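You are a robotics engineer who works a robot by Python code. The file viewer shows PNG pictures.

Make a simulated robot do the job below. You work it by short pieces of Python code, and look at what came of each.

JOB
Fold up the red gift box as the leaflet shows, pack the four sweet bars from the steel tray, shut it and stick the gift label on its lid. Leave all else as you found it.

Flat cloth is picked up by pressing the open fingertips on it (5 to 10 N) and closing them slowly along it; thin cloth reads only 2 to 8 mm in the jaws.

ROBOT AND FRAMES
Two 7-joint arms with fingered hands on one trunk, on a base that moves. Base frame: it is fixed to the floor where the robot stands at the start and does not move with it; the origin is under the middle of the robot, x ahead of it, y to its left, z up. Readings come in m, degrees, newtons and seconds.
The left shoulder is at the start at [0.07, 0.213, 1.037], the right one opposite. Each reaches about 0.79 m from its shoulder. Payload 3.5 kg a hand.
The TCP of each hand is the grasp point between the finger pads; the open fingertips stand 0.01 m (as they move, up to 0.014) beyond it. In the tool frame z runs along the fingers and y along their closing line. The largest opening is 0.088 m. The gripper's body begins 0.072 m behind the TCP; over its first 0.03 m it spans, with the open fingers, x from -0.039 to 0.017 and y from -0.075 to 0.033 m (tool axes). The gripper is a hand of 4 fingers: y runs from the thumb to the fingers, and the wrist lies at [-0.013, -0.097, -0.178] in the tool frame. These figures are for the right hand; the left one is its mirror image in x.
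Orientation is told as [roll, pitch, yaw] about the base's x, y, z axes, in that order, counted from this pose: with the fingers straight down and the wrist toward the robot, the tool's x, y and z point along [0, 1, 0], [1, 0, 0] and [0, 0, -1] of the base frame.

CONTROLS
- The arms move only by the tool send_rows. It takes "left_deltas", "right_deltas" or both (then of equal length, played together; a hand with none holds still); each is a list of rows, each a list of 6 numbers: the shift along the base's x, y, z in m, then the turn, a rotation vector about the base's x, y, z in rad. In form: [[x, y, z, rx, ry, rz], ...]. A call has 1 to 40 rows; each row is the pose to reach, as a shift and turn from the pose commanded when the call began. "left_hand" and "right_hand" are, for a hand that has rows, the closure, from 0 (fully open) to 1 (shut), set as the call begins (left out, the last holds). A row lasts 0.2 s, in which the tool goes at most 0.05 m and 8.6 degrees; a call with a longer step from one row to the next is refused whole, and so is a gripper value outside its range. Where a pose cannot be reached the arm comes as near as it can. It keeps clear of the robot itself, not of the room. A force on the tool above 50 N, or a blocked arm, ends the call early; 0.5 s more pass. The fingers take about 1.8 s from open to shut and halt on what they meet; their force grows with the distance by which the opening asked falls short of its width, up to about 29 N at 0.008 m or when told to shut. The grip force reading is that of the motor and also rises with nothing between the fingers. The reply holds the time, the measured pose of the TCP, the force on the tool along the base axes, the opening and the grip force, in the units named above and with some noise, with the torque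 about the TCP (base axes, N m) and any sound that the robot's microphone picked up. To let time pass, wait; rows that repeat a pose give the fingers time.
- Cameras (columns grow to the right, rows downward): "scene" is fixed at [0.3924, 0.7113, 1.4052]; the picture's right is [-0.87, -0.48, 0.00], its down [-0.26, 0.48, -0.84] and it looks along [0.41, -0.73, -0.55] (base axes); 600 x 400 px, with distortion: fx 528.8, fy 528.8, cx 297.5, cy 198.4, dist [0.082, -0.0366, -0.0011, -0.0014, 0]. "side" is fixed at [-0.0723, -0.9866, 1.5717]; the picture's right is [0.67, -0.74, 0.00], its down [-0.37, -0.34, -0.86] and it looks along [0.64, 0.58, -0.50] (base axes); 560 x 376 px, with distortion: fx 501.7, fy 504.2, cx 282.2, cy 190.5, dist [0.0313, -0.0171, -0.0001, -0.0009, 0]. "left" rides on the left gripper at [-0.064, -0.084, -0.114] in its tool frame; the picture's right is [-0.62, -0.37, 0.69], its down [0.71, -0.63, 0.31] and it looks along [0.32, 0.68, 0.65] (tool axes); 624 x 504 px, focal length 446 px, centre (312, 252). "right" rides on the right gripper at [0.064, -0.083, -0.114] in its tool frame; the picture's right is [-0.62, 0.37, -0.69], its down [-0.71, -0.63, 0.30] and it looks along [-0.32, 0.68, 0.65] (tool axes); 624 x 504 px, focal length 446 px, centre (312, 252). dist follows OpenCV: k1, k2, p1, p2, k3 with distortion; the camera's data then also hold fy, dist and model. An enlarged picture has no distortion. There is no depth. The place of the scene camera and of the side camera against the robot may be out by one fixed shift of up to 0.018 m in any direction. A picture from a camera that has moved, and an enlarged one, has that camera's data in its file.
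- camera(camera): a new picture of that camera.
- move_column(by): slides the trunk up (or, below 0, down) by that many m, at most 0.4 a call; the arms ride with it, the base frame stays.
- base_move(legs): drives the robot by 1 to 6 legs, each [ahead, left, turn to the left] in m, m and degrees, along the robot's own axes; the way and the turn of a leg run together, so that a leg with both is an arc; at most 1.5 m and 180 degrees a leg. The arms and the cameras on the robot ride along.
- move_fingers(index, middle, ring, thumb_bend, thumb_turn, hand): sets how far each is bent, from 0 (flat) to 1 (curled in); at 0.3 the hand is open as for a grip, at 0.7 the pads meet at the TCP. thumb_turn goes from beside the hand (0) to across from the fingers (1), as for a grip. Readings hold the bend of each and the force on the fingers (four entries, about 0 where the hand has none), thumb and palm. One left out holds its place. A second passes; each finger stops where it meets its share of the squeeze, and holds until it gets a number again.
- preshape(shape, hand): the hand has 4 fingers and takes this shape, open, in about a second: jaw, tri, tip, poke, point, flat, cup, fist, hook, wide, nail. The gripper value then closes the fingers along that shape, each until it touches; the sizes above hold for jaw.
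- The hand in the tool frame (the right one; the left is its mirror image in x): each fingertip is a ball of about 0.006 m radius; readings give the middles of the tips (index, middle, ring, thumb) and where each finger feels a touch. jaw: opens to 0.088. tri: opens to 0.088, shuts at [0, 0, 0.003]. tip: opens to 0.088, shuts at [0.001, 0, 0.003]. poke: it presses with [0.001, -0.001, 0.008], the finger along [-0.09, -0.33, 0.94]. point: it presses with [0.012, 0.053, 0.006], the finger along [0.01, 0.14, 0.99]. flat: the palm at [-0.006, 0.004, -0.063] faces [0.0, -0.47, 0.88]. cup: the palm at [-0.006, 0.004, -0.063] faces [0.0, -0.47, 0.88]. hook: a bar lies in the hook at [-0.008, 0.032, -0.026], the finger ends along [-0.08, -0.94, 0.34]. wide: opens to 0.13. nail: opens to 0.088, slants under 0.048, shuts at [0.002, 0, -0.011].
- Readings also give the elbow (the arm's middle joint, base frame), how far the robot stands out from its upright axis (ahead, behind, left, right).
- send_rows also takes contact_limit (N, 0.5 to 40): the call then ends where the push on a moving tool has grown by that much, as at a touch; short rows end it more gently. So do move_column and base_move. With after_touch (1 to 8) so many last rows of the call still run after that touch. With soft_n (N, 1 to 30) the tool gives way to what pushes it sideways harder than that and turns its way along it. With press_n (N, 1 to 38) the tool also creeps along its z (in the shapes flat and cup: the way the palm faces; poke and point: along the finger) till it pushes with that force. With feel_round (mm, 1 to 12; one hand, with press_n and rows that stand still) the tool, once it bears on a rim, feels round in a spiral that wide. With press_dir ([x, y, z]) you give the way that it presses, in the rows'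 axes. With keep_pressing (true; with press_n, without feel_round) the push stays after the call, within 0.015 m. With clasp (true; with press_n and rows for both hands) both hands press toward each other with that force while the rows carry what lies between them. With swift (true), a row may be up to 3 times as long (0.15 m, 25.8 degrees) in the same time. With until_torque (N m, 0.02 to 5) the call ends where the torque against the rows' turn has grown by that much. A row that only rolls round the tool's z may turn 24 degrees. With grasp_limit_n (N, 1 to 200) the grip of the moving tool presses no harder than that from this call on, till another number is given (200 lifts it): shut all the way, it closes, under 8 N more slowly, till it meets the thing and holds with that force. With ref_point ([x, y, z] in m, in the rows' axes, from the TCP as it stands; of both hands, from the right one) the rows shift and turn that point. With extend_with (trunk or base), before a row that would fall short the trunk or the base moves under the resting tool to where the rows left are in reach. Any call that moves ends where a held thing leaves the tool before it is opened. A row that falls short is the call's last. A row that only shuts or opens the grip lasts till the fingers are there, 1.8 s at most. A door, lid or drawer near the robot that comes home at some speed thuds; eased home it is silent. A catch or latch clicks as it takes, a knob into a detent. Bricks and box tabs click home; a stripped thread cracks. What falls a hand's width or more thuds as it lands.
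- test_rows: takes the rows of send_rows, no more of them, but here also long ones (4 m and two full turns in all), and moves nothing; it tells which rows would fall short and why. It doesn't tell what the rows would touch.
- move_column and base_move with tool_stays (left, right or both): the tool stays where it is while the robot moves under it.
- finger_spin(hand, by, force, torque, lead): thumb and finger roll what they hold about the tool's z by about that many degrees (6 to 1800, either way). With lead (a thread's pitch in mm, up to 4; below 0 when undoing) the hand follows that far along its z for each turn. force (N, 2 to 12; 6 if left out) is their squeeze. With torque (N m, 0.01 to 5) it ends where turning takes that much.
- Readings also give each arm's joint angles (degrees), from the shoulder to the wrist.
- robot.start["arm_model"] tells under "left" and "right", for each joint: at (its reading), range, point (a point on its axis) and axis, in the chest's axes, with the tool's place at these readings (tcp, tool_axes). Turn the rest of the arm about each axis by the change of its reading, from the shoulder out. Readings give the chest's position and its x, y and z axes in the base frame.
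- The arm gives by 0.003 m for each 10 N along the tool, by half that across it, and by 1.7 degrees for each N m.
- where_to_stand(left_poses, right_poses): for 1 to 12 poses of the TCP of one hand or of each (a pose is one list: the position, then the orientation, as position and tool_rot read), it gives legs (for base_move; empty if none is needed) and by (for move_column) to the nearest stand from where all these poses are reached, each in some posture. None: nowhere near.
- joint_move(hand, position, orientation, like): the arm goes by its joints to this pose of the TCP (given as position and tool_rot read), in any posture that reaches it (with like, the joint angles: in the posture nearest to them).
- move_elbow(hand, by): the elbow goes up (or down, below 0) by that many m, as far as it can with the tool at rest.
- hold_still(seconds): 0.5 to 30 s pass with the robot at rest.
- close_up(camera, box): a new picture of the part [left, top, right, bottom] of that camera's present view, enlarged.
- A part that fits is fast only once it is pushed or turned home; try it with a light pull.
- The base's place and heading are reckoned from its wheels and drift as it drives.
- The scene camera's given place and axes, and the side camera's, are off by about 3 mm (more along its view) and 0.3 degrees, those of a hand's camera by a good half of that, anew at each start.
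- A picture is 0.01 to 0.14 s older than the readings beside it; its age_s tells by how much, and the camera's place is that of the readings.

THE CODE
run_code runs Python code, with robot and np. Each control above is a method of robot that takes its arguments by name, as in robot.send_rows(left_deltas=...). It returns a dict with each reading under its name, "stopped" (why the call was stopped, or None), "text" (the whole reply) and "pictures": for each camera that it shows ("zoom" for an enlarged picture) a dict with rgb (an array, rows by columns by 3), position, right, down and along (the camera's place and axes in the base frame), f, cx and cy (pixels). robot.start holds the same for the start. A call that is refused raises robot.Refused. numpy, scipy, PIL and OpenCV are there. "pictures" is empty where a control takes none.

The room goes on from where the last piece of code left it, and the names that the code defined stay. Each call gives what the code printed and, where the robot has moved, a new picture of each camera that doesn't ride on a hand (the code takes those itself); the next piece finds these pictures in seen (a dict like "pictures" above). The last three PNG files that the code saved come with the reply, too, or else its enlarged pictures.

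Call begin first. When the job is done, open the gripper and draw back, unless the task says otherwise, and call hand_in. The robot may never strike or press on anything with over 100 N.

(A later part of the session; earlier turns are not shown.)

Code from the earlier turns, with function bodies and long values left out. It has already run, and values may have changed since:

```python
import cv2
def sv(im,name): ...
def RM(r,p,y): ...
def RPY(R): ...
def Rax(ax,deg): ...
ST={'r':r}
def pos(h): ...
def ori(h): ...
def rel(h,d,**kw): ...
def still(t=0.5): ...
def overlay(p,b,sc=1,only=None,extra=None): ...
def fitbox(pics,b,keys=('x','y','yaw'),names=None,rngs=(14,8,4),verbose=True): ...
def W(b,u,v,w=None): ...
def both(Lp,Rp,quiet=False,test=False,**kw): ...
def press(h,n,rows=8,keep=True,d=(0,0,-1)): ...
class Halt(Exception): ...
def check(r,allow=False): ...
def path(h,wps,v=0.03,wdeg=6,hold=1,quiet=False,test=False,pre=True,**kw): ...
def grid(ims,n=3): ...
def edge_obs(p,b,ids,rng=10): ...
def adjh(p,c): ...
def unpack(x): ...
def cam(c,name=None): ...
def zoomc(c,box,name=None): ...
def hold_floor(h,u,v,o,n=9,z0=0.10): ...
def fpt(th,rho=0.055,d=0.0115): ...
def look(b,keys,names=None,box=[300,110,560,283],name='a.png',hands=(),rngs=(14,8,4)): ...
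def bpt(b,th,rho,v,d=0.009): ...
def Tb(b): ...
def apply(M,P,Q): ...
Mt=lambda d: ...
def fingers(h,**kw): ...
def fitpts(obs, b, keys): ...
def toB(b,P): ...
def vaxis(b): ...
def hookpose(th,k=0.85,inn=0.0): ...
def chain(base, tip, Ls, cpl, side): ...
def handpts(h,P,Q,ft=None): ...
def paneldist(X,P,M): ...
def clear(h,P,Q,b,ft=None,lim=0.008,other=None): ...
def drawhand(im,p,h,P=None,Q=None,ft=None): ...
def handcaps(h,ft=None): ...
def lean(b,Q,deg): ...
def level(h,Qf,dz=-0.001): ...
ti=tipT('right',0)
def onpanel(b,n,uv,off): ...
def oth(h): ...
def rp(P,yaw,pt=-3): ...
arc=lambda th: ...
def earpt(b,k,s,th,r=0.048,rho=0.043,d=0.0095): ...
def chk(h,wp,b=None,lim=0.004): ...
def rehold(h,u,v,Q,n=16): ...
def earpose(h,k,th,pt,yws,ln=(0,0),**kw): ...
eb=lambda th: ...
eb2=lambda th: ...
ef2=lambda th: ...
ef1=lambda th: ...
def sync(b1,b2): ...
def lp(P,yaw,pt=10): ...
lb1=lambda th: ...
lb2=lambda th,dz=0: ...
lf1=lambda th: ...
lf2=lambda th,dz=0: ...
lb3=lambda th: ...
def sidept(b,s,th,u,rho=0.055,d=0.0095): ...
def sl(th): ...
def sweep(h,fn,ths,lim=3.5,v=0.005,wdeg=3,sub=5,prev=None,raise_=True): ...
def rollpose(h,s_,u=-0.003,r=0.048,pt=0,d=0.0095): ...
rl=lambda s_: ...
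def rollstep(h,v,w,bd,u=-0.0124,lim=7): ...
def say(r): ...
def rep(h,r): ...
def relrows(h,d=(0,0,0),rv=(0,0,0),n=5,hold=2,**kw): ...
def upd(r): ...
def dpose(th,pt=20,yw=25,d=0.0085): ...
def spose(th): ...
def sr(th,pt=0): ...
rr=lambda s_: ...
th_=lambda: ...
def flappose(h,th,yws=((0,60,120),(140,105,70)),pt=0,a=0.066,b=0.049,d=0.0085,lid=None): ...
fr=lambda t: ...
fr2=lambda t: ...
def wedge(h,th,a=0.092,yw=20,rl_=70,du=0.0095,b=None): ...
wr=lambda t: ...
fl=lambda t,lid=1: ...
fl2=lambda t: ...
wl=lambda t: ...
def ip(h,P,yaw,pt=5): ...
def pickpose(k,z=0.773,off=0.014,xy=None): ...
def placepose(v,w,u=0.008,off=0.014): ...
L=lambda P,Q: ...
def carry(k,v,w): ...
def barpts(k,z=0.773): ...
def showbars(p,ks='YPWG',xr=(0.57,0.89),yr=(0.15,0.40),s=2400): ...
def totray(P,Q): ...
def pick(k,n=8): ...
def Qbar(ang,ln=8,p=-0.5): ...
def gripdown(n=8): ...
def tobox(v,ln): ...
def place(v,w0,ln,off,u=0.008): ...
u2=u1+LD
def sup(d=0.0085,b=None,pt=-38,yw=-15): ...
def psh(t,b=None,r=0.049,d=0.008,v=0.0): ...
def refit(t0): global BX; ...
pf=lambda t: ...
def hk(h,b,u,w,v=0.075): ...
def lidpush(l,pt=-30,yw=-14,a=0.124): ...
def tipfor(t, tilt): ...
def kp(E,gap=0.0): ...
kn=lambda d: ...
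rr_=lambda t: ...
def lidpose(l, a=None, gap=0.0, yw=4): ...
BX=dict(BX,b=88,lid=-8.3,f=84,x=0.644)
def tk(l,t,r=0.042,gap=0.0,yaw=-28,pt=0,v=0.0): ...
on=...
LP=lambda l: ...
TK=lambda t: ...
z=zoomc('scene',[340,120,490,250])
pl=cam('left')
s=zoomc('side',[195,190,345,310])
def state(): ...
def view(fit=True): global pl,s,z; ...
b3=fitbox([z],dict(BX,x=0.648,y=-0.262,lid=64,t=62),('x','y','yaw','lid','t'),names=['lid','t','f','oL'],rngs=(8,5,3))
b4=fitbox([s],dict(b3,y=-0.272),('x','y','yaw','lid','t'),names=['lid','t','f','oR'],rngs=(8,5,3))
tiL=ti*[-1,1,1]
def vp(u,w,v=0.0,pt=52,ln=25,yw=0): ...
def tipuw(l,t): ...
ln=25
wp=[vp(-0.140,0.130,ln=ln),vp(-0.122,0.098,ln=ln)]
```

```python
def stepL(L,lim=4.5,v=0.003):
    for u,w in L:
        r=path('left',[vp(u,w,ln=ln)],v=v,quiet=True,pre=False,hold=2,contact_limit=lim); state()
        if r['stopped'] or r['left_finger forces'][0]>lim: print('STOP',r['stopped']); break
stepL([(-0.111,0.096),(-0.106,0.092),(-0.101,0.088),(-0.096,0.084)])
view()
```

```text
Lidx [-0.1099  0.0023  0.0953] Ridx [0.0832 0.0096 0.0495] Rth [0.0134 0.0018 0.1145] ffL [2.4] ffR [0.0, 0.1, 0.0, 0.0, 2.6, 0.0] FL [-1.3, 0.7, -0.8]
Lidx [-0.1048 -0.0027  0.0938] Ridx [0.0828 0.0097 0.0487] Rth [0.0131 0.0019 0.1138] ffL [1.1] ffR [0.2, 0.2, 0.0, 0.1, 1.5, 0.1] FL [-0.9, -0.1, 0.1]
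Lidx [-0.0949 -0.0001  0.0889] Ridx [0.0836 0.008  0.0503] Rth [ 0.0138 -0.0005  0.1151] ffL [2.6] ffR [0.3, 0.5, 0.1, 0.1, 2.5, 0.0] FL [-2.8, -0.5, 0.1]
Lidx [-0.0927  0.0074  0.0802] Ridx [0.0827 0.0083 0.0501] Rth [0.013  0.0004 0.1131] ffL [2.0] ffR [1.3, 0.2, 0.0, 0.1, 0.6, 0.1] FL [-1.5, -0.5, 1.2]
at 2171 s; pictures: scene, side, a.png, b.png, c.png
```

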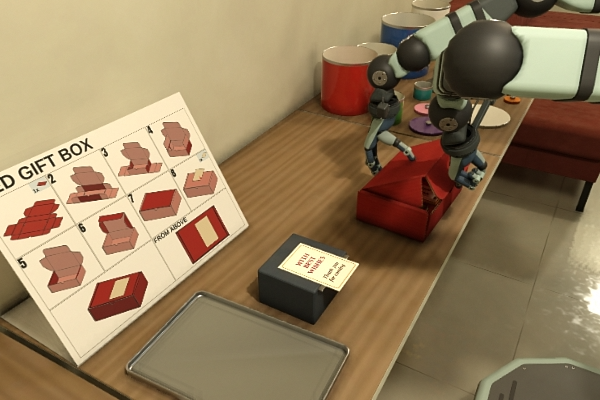

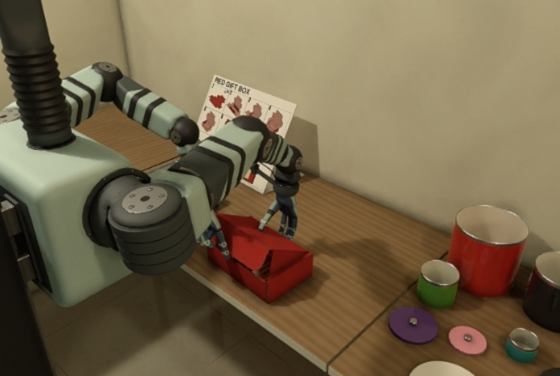

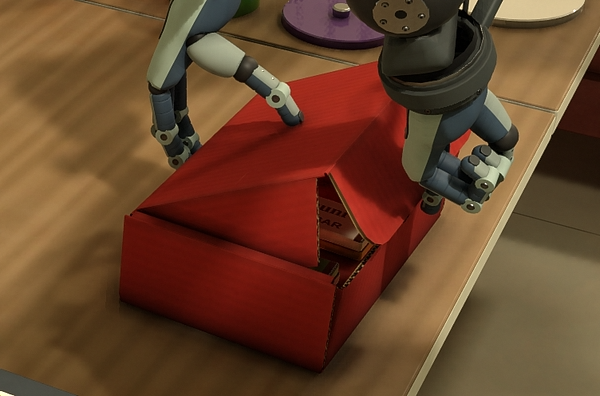

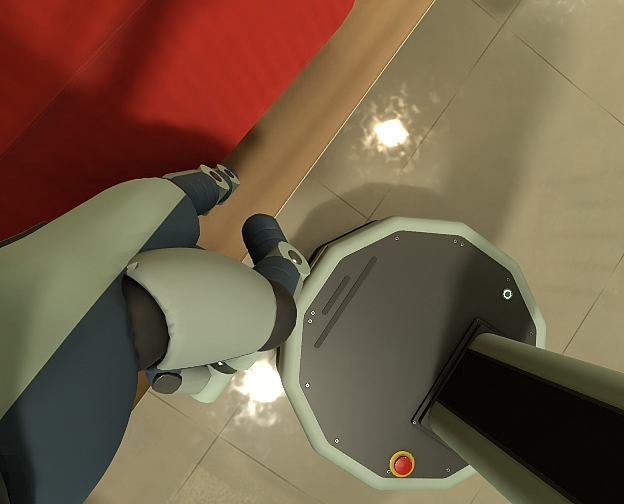

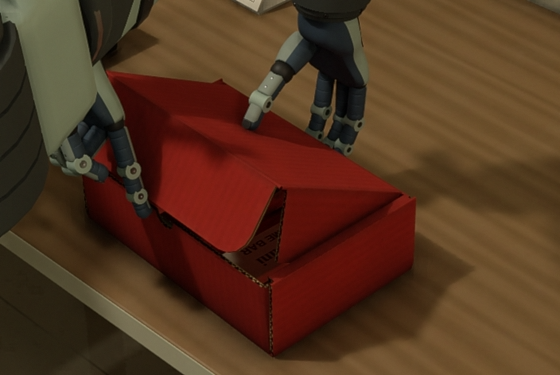

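```python
def fits(t,l):
    b4=fitbox([s],dict(BX,y=BX['y']-0.011,t=t,lid=l),('x','y','yaw','lid','t'),names=['lid','t','f','oR'],rngs=(8,5,3))
    b3=fitbox([z],dict(b4,y=b4['y']+0.011),('x','y','yaw','lid','t'),names=['lid','t','f','oL'],rngs=(6,4,3))
    for b in (b4,b3): print('tip',toB(b,onpanel(b,'t',(u2+0.0635,0),0)))
    sv(overlay(z,b3,only=on),'a.png'); sv(overlay(s,b4,only=on),'c.png')
    return b3,b4
fits(78,62)
stepL([(-0.091,0.084),(-0.086,0.084)])
view(); fits(88,62)
```

```text
fit {'x': 0.6471, 'y': -0.2761, 'yaw': -5.4325, 'lid': 62.4272, 't': 68.483} n [44] med 0.36
fit {'x': 0.6489, 'y': -0.2619, 'yaw': -4.8485, 'lid': 61.8712, 't': 75.3696} n [54] med 0.74
tip [-0.0984  0.      0.1029]
tip [-0.093   0.      0.0989]
Lidx [-0.0933  0.0088  0.0807] Ridx [0.0737 0.0079 0.0531] Rth [ 0.0085 -0.0015  0.1178] ffL [2.3] ffR [1.9, 0.1, 0.1, 0.0, 0.1, 0.0] FL [-2.8, -0.2, -0.1]
Lidx [-0.0902  0.0059  0.0815] Ridx [0.0741 0.0082 0.0532] Rth [ 0.0089 -0.0013  0.1178] ffL [2.5] ffR [2.3, 0.1, 0.1, 0.1, 0.0, 0.0] FL [-2.6, 1.1, 0.2]
fit {'x': 0.6408, 'y': -0.2762, 'yaw': -3.7381, 'lid': 60.2482, 't': 93.3549} n [58] med 0.84
fit {'x': 0.642, 'y': -0.2631, 'yaw': -3.1146, 'lid': 59.8828, 't': 89.5546} n [56] med 0.78
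tip [-0.0764  0.      0.0917]
tip [-0.0799  0.      0.0948]
at 2176 s; pictures: scene, side, b.png, a.png, c.png
```

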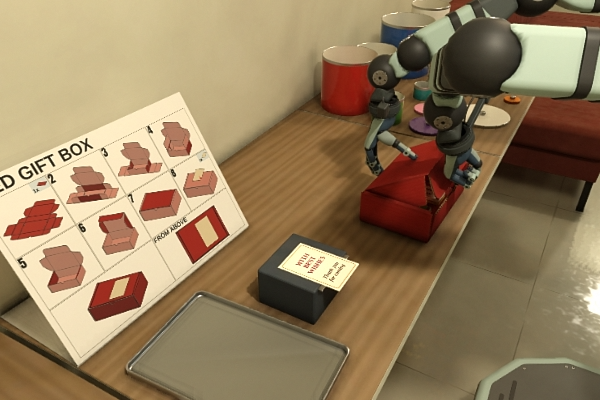

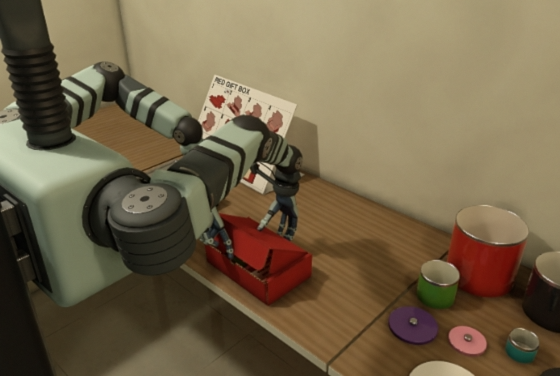

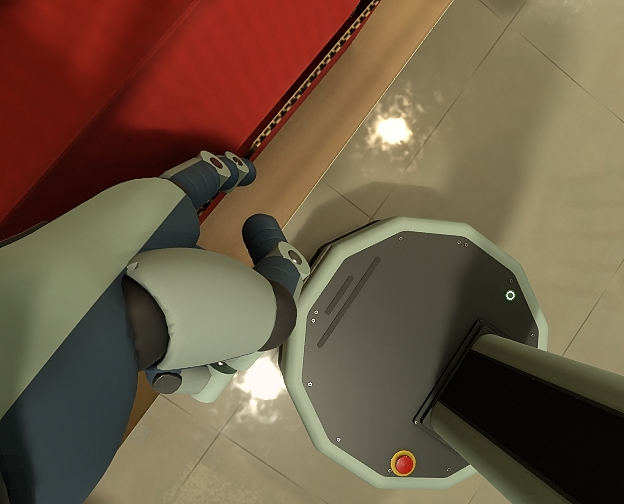

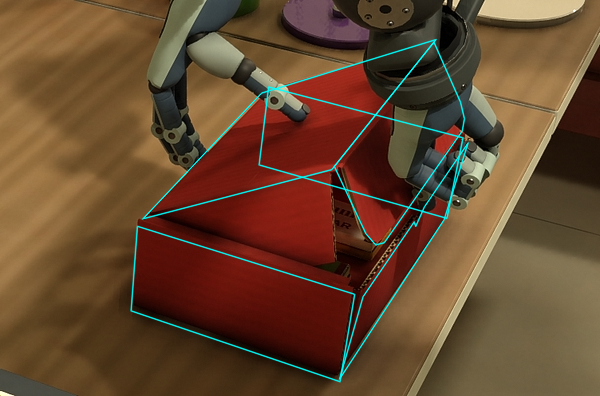

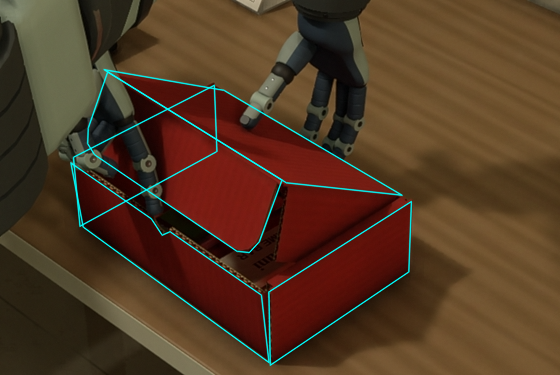

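```python
BX.update(x=0.6412,y=-0.264,yaw=-3.6,lid=60,t=91)
state(); print('cam',toB(BX,pl['position']))
P=pos('left'); 
d=W(BX,0.005,0,0)-W(BX,0,0,0)
r=path('left',[(P+d,None)],v=0.0025,quiet=True,pre=False,hold=2,contact_limit=4.5); state()
view(); b3,b4=fits(95,60)
zl=zoomc('left',[190,0,430,200]); sv(overlay(zl,dict(b3,y=-0.264,t=(b3['t']+b4['t'])/2),only=['t','f']),'b.png')
```

```text
Lidx [-0.0853  0.0073  0.0815] Ridx [0.079  0.0076 0.0532] Rth [ 0.0136 -0.0011  0.1178] ffL [2.5] ffR [2.3, 0.1, 0.1, 0.1, 0.0, 0.0] FL [-2.6, 1.1, 0.2]
cam [-0.1105  0.0282  0.2766]
Lidx [-0.0769  0.0008  0.0844] Ridx [0.0784 0.0071 0.0536] Rth [ 0.014  -0.0012  0.1171] ffL [2.5] ffR [1.3, 0.1, 0.1, 0.0, 1.2, 0.1] FL [-2.3, -0.6, 1.1]
fit {'x': 0.6399, 'y': -0.2773, 'yaw': -2.157, 'lid': 58.1505, 't': 100.0179} n [59] med 0.68
fit {'x': 0.6407, 'y': -0.2647, 'yaw': -1.9511, 'lid': 57.3484, 't': 100.8528} n [56] med 0.89
tip [-0.069  -0.      0.0939]
tip [-0.0679 -0.      0.0955]
at 2178 s; pictures: scene, side, a.png, c.png, b.png
```

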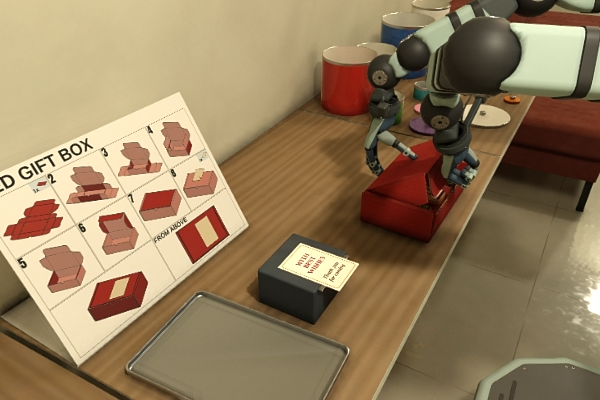

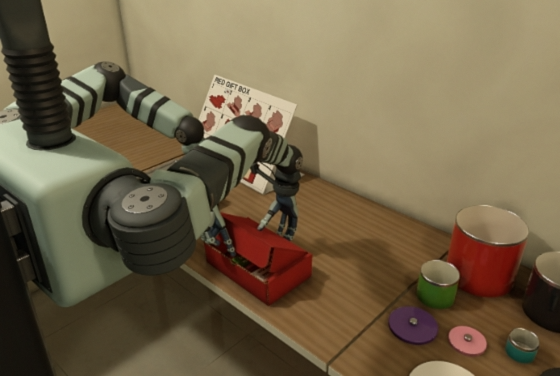

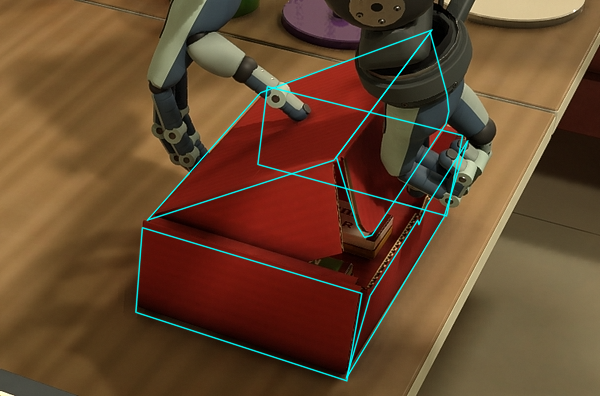

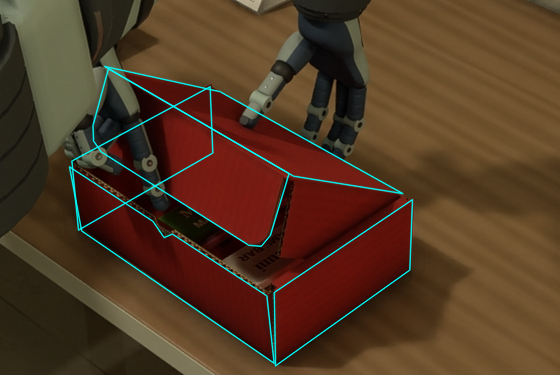

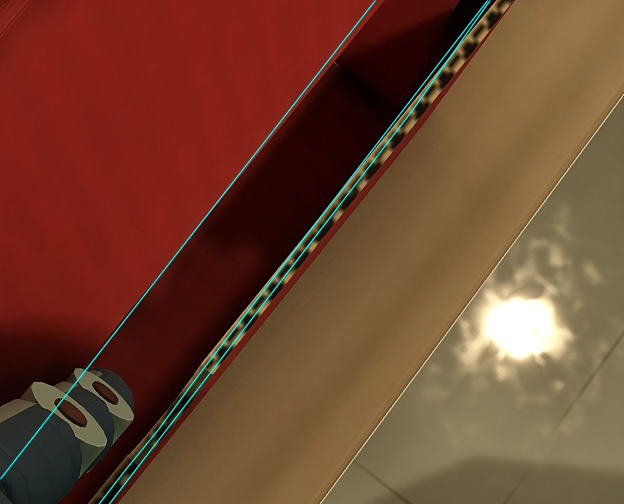

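```python
BX.update(x=0.6403,y=-0.265,yaw=-2.2,lid=58,t=100)
LP=lambda l:lidpose(l,yw=1.0)[:2]
P61,Q61=LP(61); off=pos('right')-P61; print(off,RPY(Q61),RPY(ori('right')))
offx=np.array([off[0],off[1],0])
for l in (63,66,69,72):
    P,Q=LP(l)
    r=path('right',[(P+offx,Q)],v=0.003,wdeg=2,quiet=True,pre=False,hold=2,contact_limit=5); print(l,end=' '); state()
    if r['stopped'] or max(r['right_finger forces'])>6: print('STOP',r['stopped']); break
view(); b3,b4=fits(99,69)
zl=zoomc('left',[190,0,430,200]); sv(zl['rgb'],'b.png')
```

```text
[ 0.0028 -0.0032 -0.0014] [-0.     43.8667 -1.2   ] [ 0.  42.7 -1.2]
63 Lidx [-0.0783  0.0122  0.0802] Ridx [0.0803 0.0062 0.0513] Rth [ 0.018  -0.0001  0.1151] ffL [1.3] ffR [1.6, 0.0, 0.0, 0.0, 0.1, 0.0] FL [-0.6, 0.2, 1.8]
66 Lidx [-0.0731  0.0063  0.0813] Ridx [0.0836 0.0083 0.0479] Rth [0.0125 0.0019 0.1142] ffL [3.9] ffR [0.0, 0.1, 0.1, 0.0, 3.2, 0.0] FL [-3.5, 1.6, -0.9]
69 Lidx [-0.0792  0.0051  0.0836] Ridx [0.0834 0.006  0.0447] Rth [0.0118 0.0005 0.1068] ffL [0.0] ffR [0.1, 0.1, 0.0, 0.0, 0.8, 0.1] FL [-0.3, 0.7, -0.7]
72 Lidx [-0.0752  0.0047  0.0823] Ridx [0.0866 0.0056 0.0455] Rth [ 0.0104 -0.0007  0.1068] ffL [2.1] ffR [0.0, 0.1, 0.0, 0.1, 2.1, 0.0] FL [-2.4, -0.2, -0.4]
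fit {'x': 0.6406, 'y': -0.2795, 'yaw': -3.7089, 'lid': 67.2178, 't': 95.5275} n [41] med 0.46
fit {'x': 0.6426, 'y': -0.2655, 'yaw': -2.9803, 'lid': 66.2969, 't': 96.3816} n [58] med 1.02
tip [-0.0755 -0.      0.0722]
tip [-0.0746  0.      0.0743]
at 2184 s; pictures: scene, side, a.png, c.png, b.png
```

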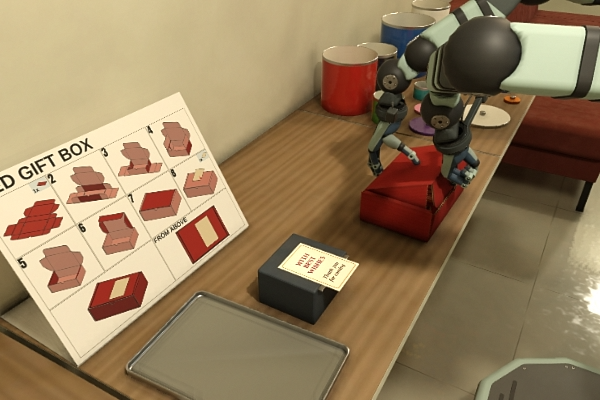

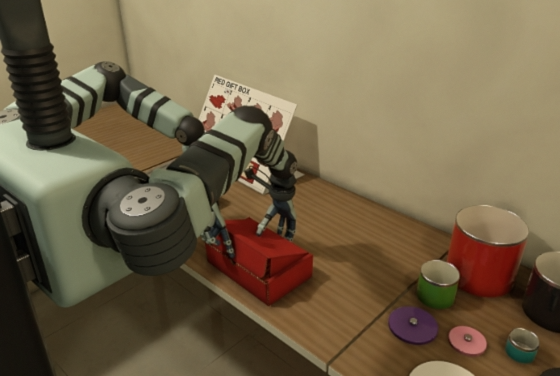

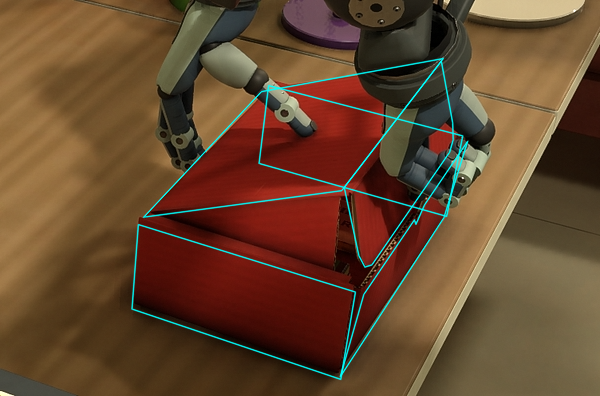

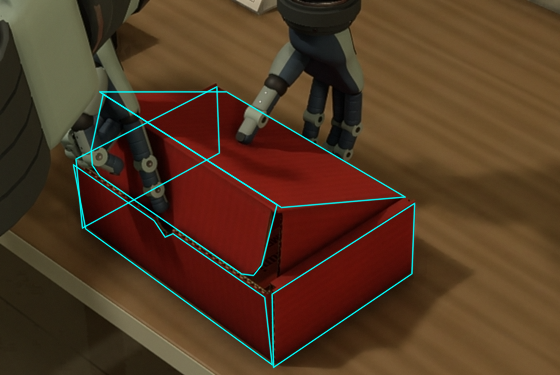

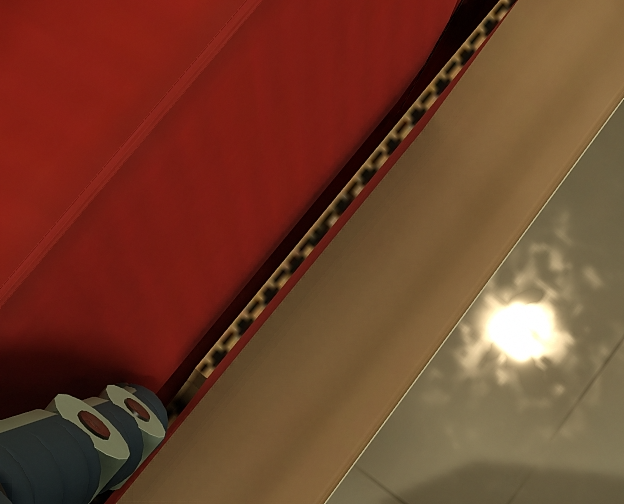

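```python
r=path('left',[(pos('left')+[0.001,0,0],None)],v=0.0025,quiet=True,pre=False,hold=1,contact_limit=4.5); state()
for l in (74,76,78):
    P,Q=LP(l)
    r=path('right',[(P+offx,Q)],v=0.003,wdeg=2,quiet=True,pre=False,hold=2,contact_limit=5); print(l,end=' '); state()
    if r['stopped'] or max(r['right_finger forces'])>6: print('STOP',r['stopped']); break
view(); b3,b4=fits(96,73)
zl=zoomc('left',[190,0,430,200]); sv(zl['rgb'],'b.png'); sv(s['rgb'],'c.png')
```

```text
Lidx [-0.074   0.0046  0.0838] Ridx [0.086  0.0062 0.0434] Rth [0.0117 0.0005 0.1027] ffL [0.0] ffR [0.0, 0.0, 0.1, 0.0, 0.8, 0.0] FL [-0.4, 0.1, 0.8]
74 Lidx [-0.0738  0.0046  0.084 ] Ridx [0.0883 0.0083 0.044 ] Rth [0.0112 0.0016 0.1024] ffL [0.1] ffR [0.1, 0.0, 0.0, 0.0, 3.2, 0.0] FL [-0.4, -0.4, 0.2]
76 Lidx [-0.0737  0.0046  0.0841] Ridx [0.0876 0.0056 0.044 ] Rth [0.0085 0.0006 0.0993] ffL [0.1] ffR [0.0, 0.1, 0.0, 0.0, 2.9, 0.0] FL [0.7, -0.1, -0.3]
78 Lidx [-0.0736  0.0047  0.0841] Ridx [0.0873 0.0075 0.0453] Rth [0.0058 0.0008 0.0981] ffL [0.0] ffR [0.1, 0.0, 0.0, 0.0, 3.0, 0.0] FL [0.6, -0.9, -0.2]
fit {'x': 0.6423, 'y': -0.2796, 'yaw': -3.6051, 'lid': 74.569, 't': 96.0} n [34] med 0.41
fit {'x': 0.6443, 'y': -0.2649, 'yaw': -2.9038, 'lid': 72.801, 't': 96.0} n [49] med 0.96
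tip [-0.0738  0.      0.0527]
tip [-0.0743 -0.      0.0573]
at 2191 s; pictures: scene, side, a.png, b.png, c.png
```

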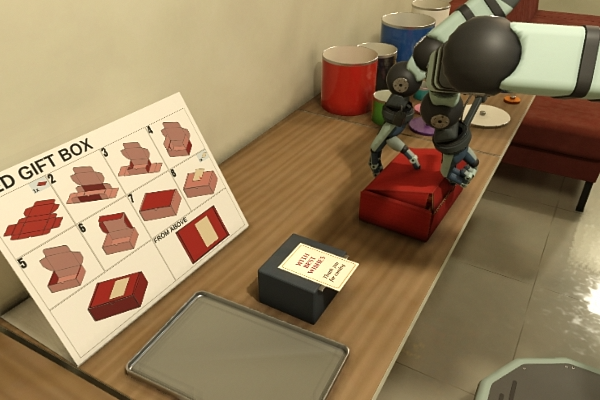

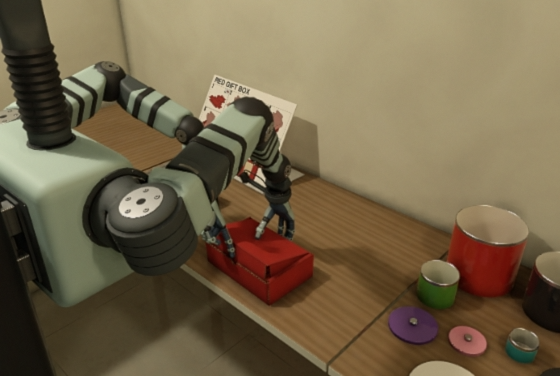

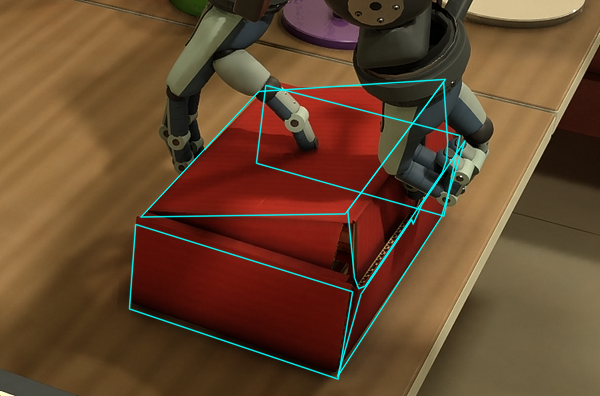

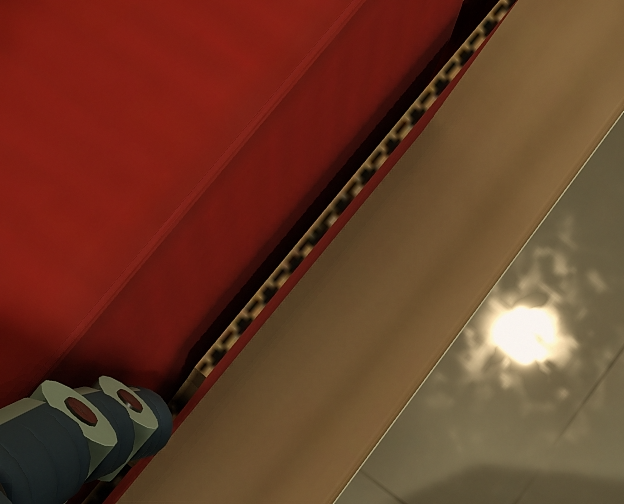

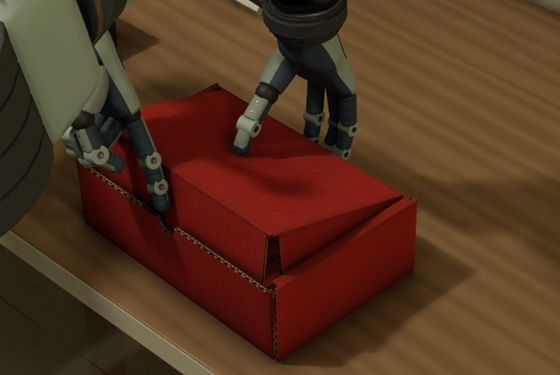

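```python
path('left',[vp(-0.10,0.088,ln=ln),vp(-0.112,0.11,ln=ln)],v=0.008,contact_limit=3)
BX.update(x=0.6435,y=-0.265,yaw=-3.2,lid=74,t=93)
LP=lambda l:lidpose(l,yw=2.0)[:2]
for l in (81,84,87,90):
    P,Q=LP(l)
    r=path('right',[(P,Q)],v=0.003,wdeg=2,quiet=True,pre=False,hold=2,contact_limit=6); print(l,end=' '); state()
    if r['stopped'] or max(r['right_finger forces'])>7: print('STOP',r['stopped']); break
view()
```

```text
left p [0.4641, -0.2269, 0.9123] rot [-36.9, 45.9, -30.5] F [-0.1, 0.3, -0.4] w 0.036 ff [0.0, 0.1, 0.1, 0.0, 0.1, 0.0] q [100, 33, 66, 119, 48, -18, -9]
left joints allow a turn about the tool's z of: [160.0, -50.0]
81 Lidx [-0.1142 -0.0016  0.1091] Ridx [0.0857 0.0098 0.0438] Rth [0.002  0.0007 0.0934] ffL [0.1] ffR [0.0, 0.1, 0.0, 0.0, 2.9, 0.0] FL [-0.2, -0.3, 0.1]
84 Lidx [-0.114  -0.0019  0.1092] Ridx [0.0845 0.0111 0.0441] Rth [-0.0019  0.0013  0.0888] ffL [0.1] ffR [0.0, 0.0, 0.0, 0.0, 2.2, 0.0] FL [1.6, 0.2, 0.1]
87 Lidx [-0.1139 -0.0015  0.1091] Ridx [0.0832 0.0128 0.0456] Rth [-0.0045  0.0052  0.0868] ffL [0.1] ffR [0.0, 0.0, 0.0, 0.1, 2.3, 0.0] FL [0.2, 0.4, 0.4]
90 Lidx [-0.114  -0.0013  0.1092] Ridx [0.0863 0.0121 0.0452] Rth [-0.0026  0.0053  0.0812] ffL [0.0] ffR [0.0, 0.0, 0.0, 0.0, 1.8, 0.0] FL [0.0, -1.0, 1.4]
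at 2200 s; pictures: scene, side, a.png, b.png, c.png
```

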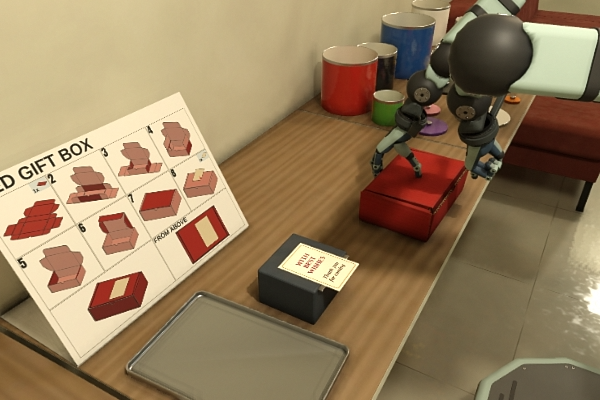

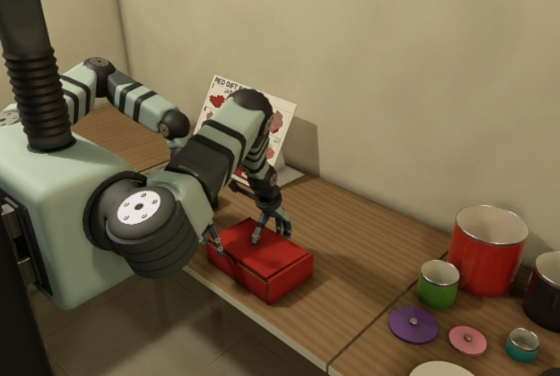

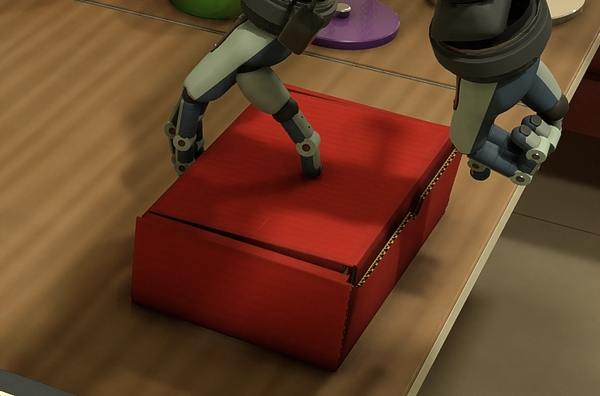

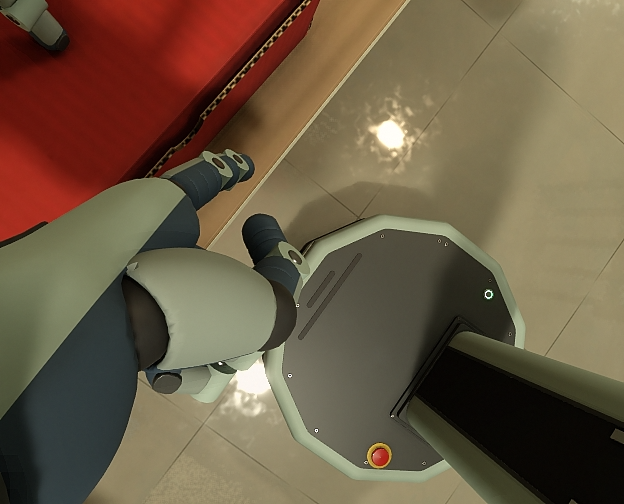

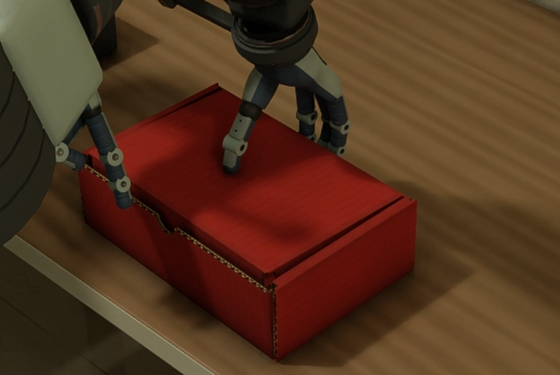

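```python
for i in range(4):
    r=rel('right',[0,0,-0.0018],v=0.002,quiet=True,pre=False,hold=2,contact_limit=7); state()
    if r['stopped'] or max(r['right_finger forces'])>5.5: print('STOP',r['stopped']); break
view()
```

```text
Lidx [-0.114  -0.0012  0.1092] Ridx [0.0857 0.0118 0.0435] Rth [-0.0029  0.0033  0.0789] ffL [0.0] ffR [0.1, 0.0, 0.1, 0.0, 1.7, 0.1] FL [-0.3, 1.0, -0.4]
Lidx [-0.114  -0.0013  0.1092] Ridx [0.086  0.0132 0.0421] Rth [-0.002   0.0043  0.0782] ffL [0.1] ffR [0.0, 0.0, 0.0, 0.0, 1.8, 0.1] FL [0.5, 0.3, -0.4]
Lidx [-0.1141 -0.0014  0.1092] Ridx [0.0844 0.0117 0.0399] Rth [-0.0036  0.0028  0.076 ] ffL [0.0] ffR [0.0, 0.0, 0.1, 0.0, 1.7, 0.0] FL [0.2, -0.9, 0.4]
Lidx [-0.114  -0.0013  0.1092] Ridx [0.0859 0.0107 0.0385] Rth [-0.0034  0.0028  0.0754] ffL [0.0] ffR [0.0, 0.0, 0.1, 0.0, 1.8, 0.1] FL [0.1, -0.7, -0.3]
at 2206 s; pictures: scene, side, a.png, b.png, c.png
```

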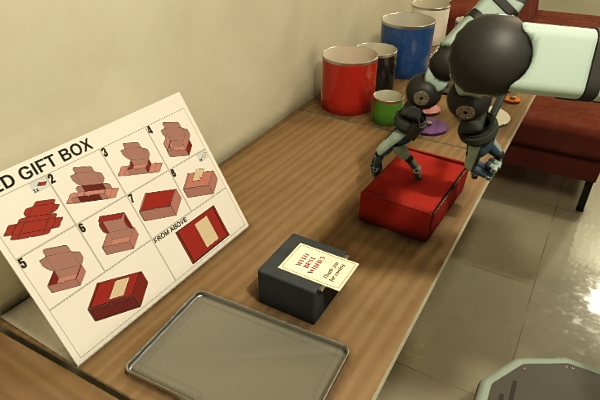

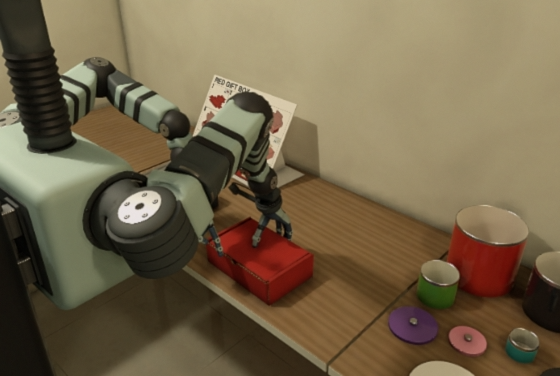

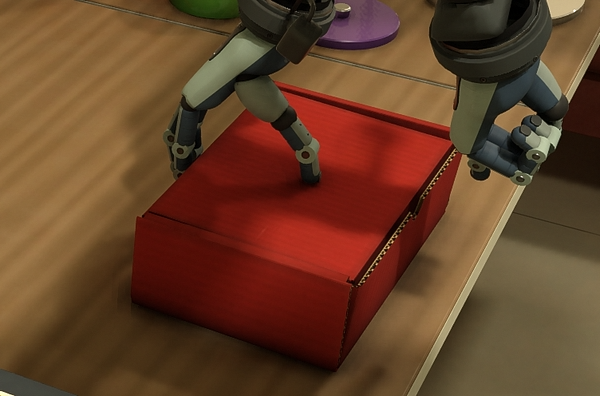

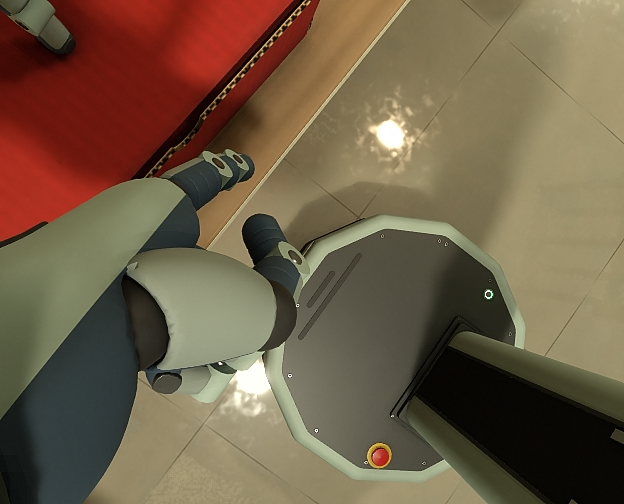

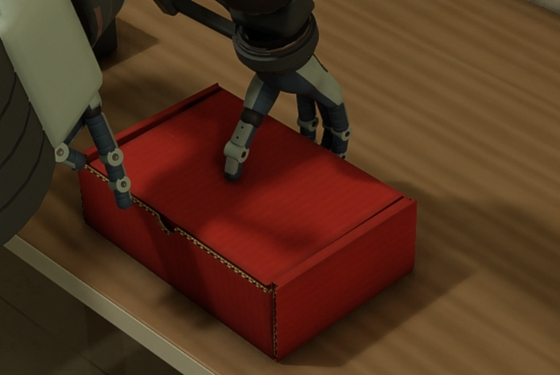

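```python
r=rel('right',[0,0,-0.0015],v=0.002,quiet=True,pre=False,hold=2,contact_limit=7); state()
still(4); state()
for i in range(5):
    r=rel('right',[0,0,0.004],v=0.002,quiet=True,pre=False,hold=2); state()
still(2); state()
view()
```

```text
Lidx [-0.114  -0.0015  0.1095] Ridx [0.0841 0.0109 0.0374] Rth [-0.0045  0.0035  0.0743] ffL [0.0] ffR [0.0, 0.0, 0.1, 0.0, 5.6, 0.0] FL [0.7, -0.8, 0.4]
Lidx [-0.1141 -0.0014  0.1094] Ridx [0.0845 0.0108 0.0374] Rth [-0.0043  0.002   0.0739] ffL [0.0] ffR [0.1, 0.0, 0.0, 0.0, 4.9, 0.0] FL [1.0, -0.5, -0.5]
Lidx [-0.114  -0.0014  0.1095] Ridx [0.0849 0.0121 0.0392] Rth [-0.0039  0.0032  0.0754] ffL [0.0] ffR [0.0, 0.0, 0.0, 0.0, 1.1, 0.0] FL [-0.3, -0.8, 0.0]
Lidx [-0.1139 -0.0014  0.1095] Ridx [0.0845 0.0102 0.0435] Rth [-0.008   0.0019  0.0795] ffL [0.1] ffR [0.1, 0.0, 0.0, 0.0, 0.0, 0.1] FL [-0.5, -0.7, -0.3]
Lidx [-0.1139 -0.0014  0.1094] Ridx [0.0848 0.011  0.0462] Rth [-0.0076  0.0027  0.0822] ffL [0.0] ffR [0.0, 0.0, 0.0, 0.0, 0.0, 0.1] FL [0.0, -0.7, -0.1]
Lidx [-0.114  -0.0013  0.1094] Ridx [0.0868 0.0119 0.051 ] Rth [-0.0057  0.0037  0.0868] ffL [0.0] ffR [0.0, 0.0, 0.0, 0.0, 0.0, 0.1] FL [-0.1, -0.8, 0.1]
Lidx [-0.1139 -0.0014  0.1094] Ridx [0.0848 0.0114 0.0551] Rth [-0.0077  0.003   0.0909] ffL [0.0] ffR [0.0, 0.0, 0.0, 0.0, 0.0, 0.0] FL [-0.2, -0.3, 0.4]
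Lidx [-0.1139 -0.0014  0.1094] Ridx [0.0848 0.0114 0.0551] Rth [-0.0077  0.003   0.0909] ffL [0.0] ffR [0.0, 0.1, 0.0, 0.1, 0.0, 0.1] FL [0.2, -0.4, -0.1]
at 2220 s; pictures: scene, side, a.png, b.png, c.png
```

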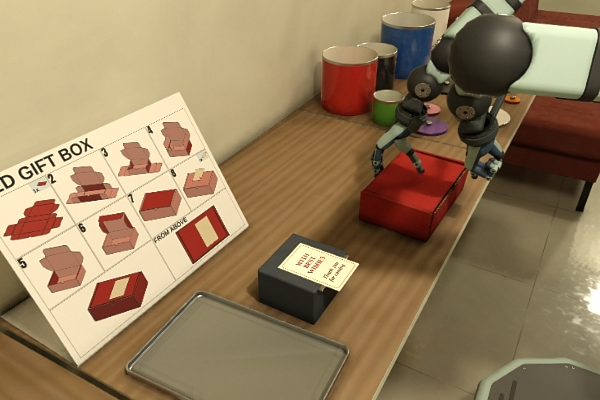

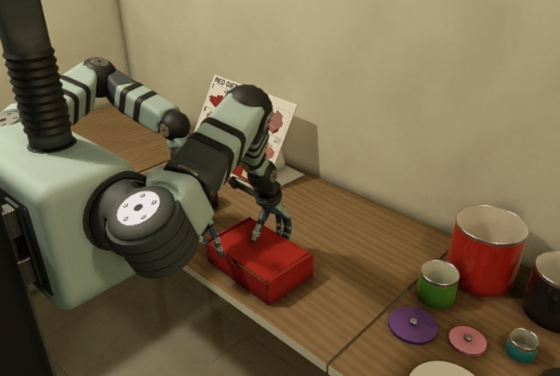

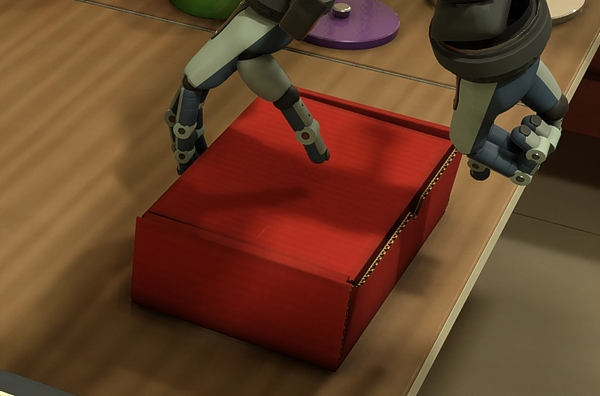

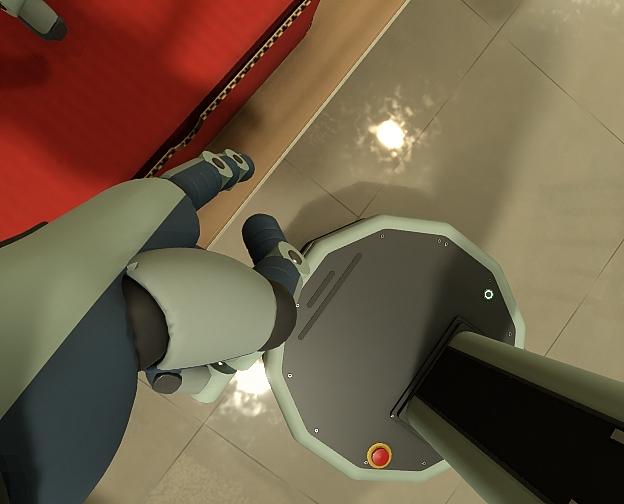

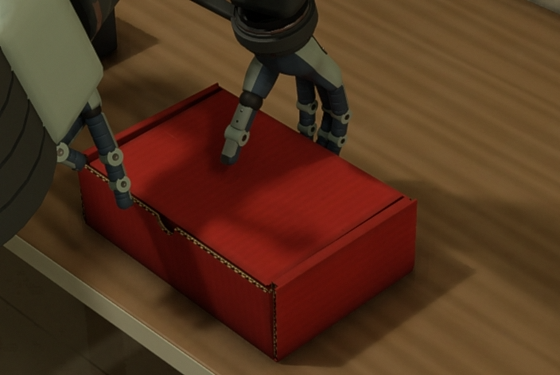

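```python
path('right',[(pos('right')+[0.008,0,0.02],None),(pos('right')+[0.005,0,0.075],None)],v=0.012,contact_limit=3)
a=zoomc('scene',[130,140,260,270]); b=zoomc('scene',[250,220,380,330]); c=zoomc('scene',[60,250,180,340])
sv(a['rgb'],'a.png'); sv(b['rgb'],'b.png'); sv(c['rgb'],'c.png')
```

```text
right p [0.6891, -0.2629, 0.9109] rot [0.0, 20.9, -1.2] F [-0.3, -0.5, -0.1] w 0.0788 ff [0.1, 0.0, 0.0, 0.0, 0.0, 0.0] q [122, -13, 29, 82, 27, -22, 11]
right joints allow a turn about the tool's z of: [20.0, -100.0]
at 2226 s; pictures: scene, side, a.png, b.png, c.png
```

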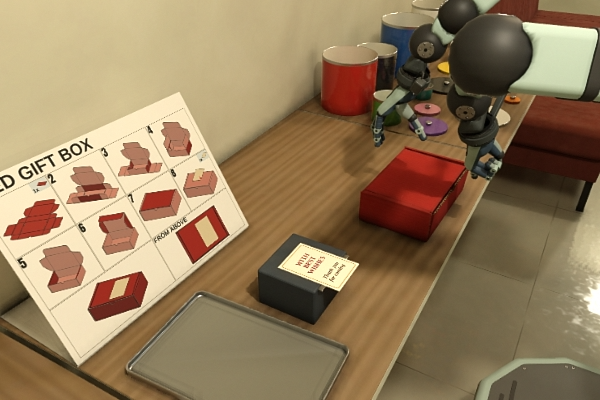

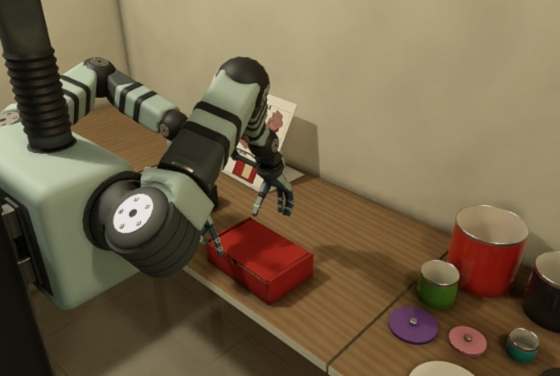

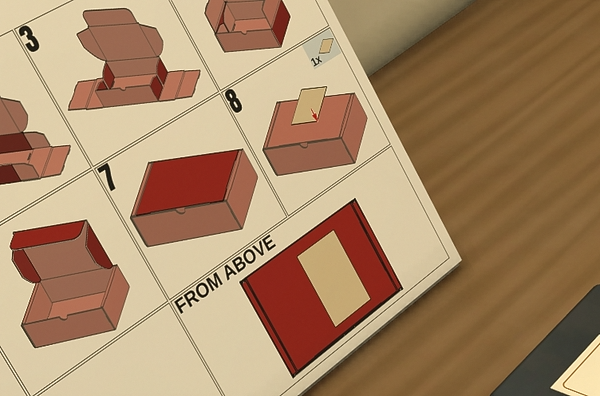

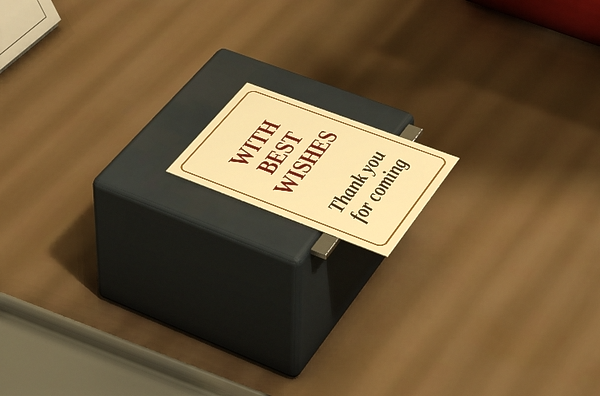

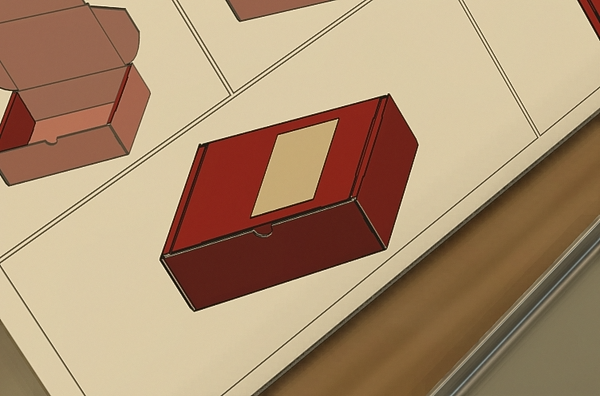

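```python
a=zoomc('scene',[160,198,260,264]); 
im=cv2.resize(a['rgb'],None,fx=2,fy=2,interpolation=cv2.INTER_CUBIC)
sv(im,'a.png'); print(a['rgb'].shape)
c=zoomc('scene',[70,264,170,330]); sv(cv2.resize(c['rgb'],None,fx=2,fy=2,interpolation=cv2.INTER_CUBIC),'b.png')
```

```text
(396, 600, 3)
at 2228 s; pictures: a.png, b.png
```

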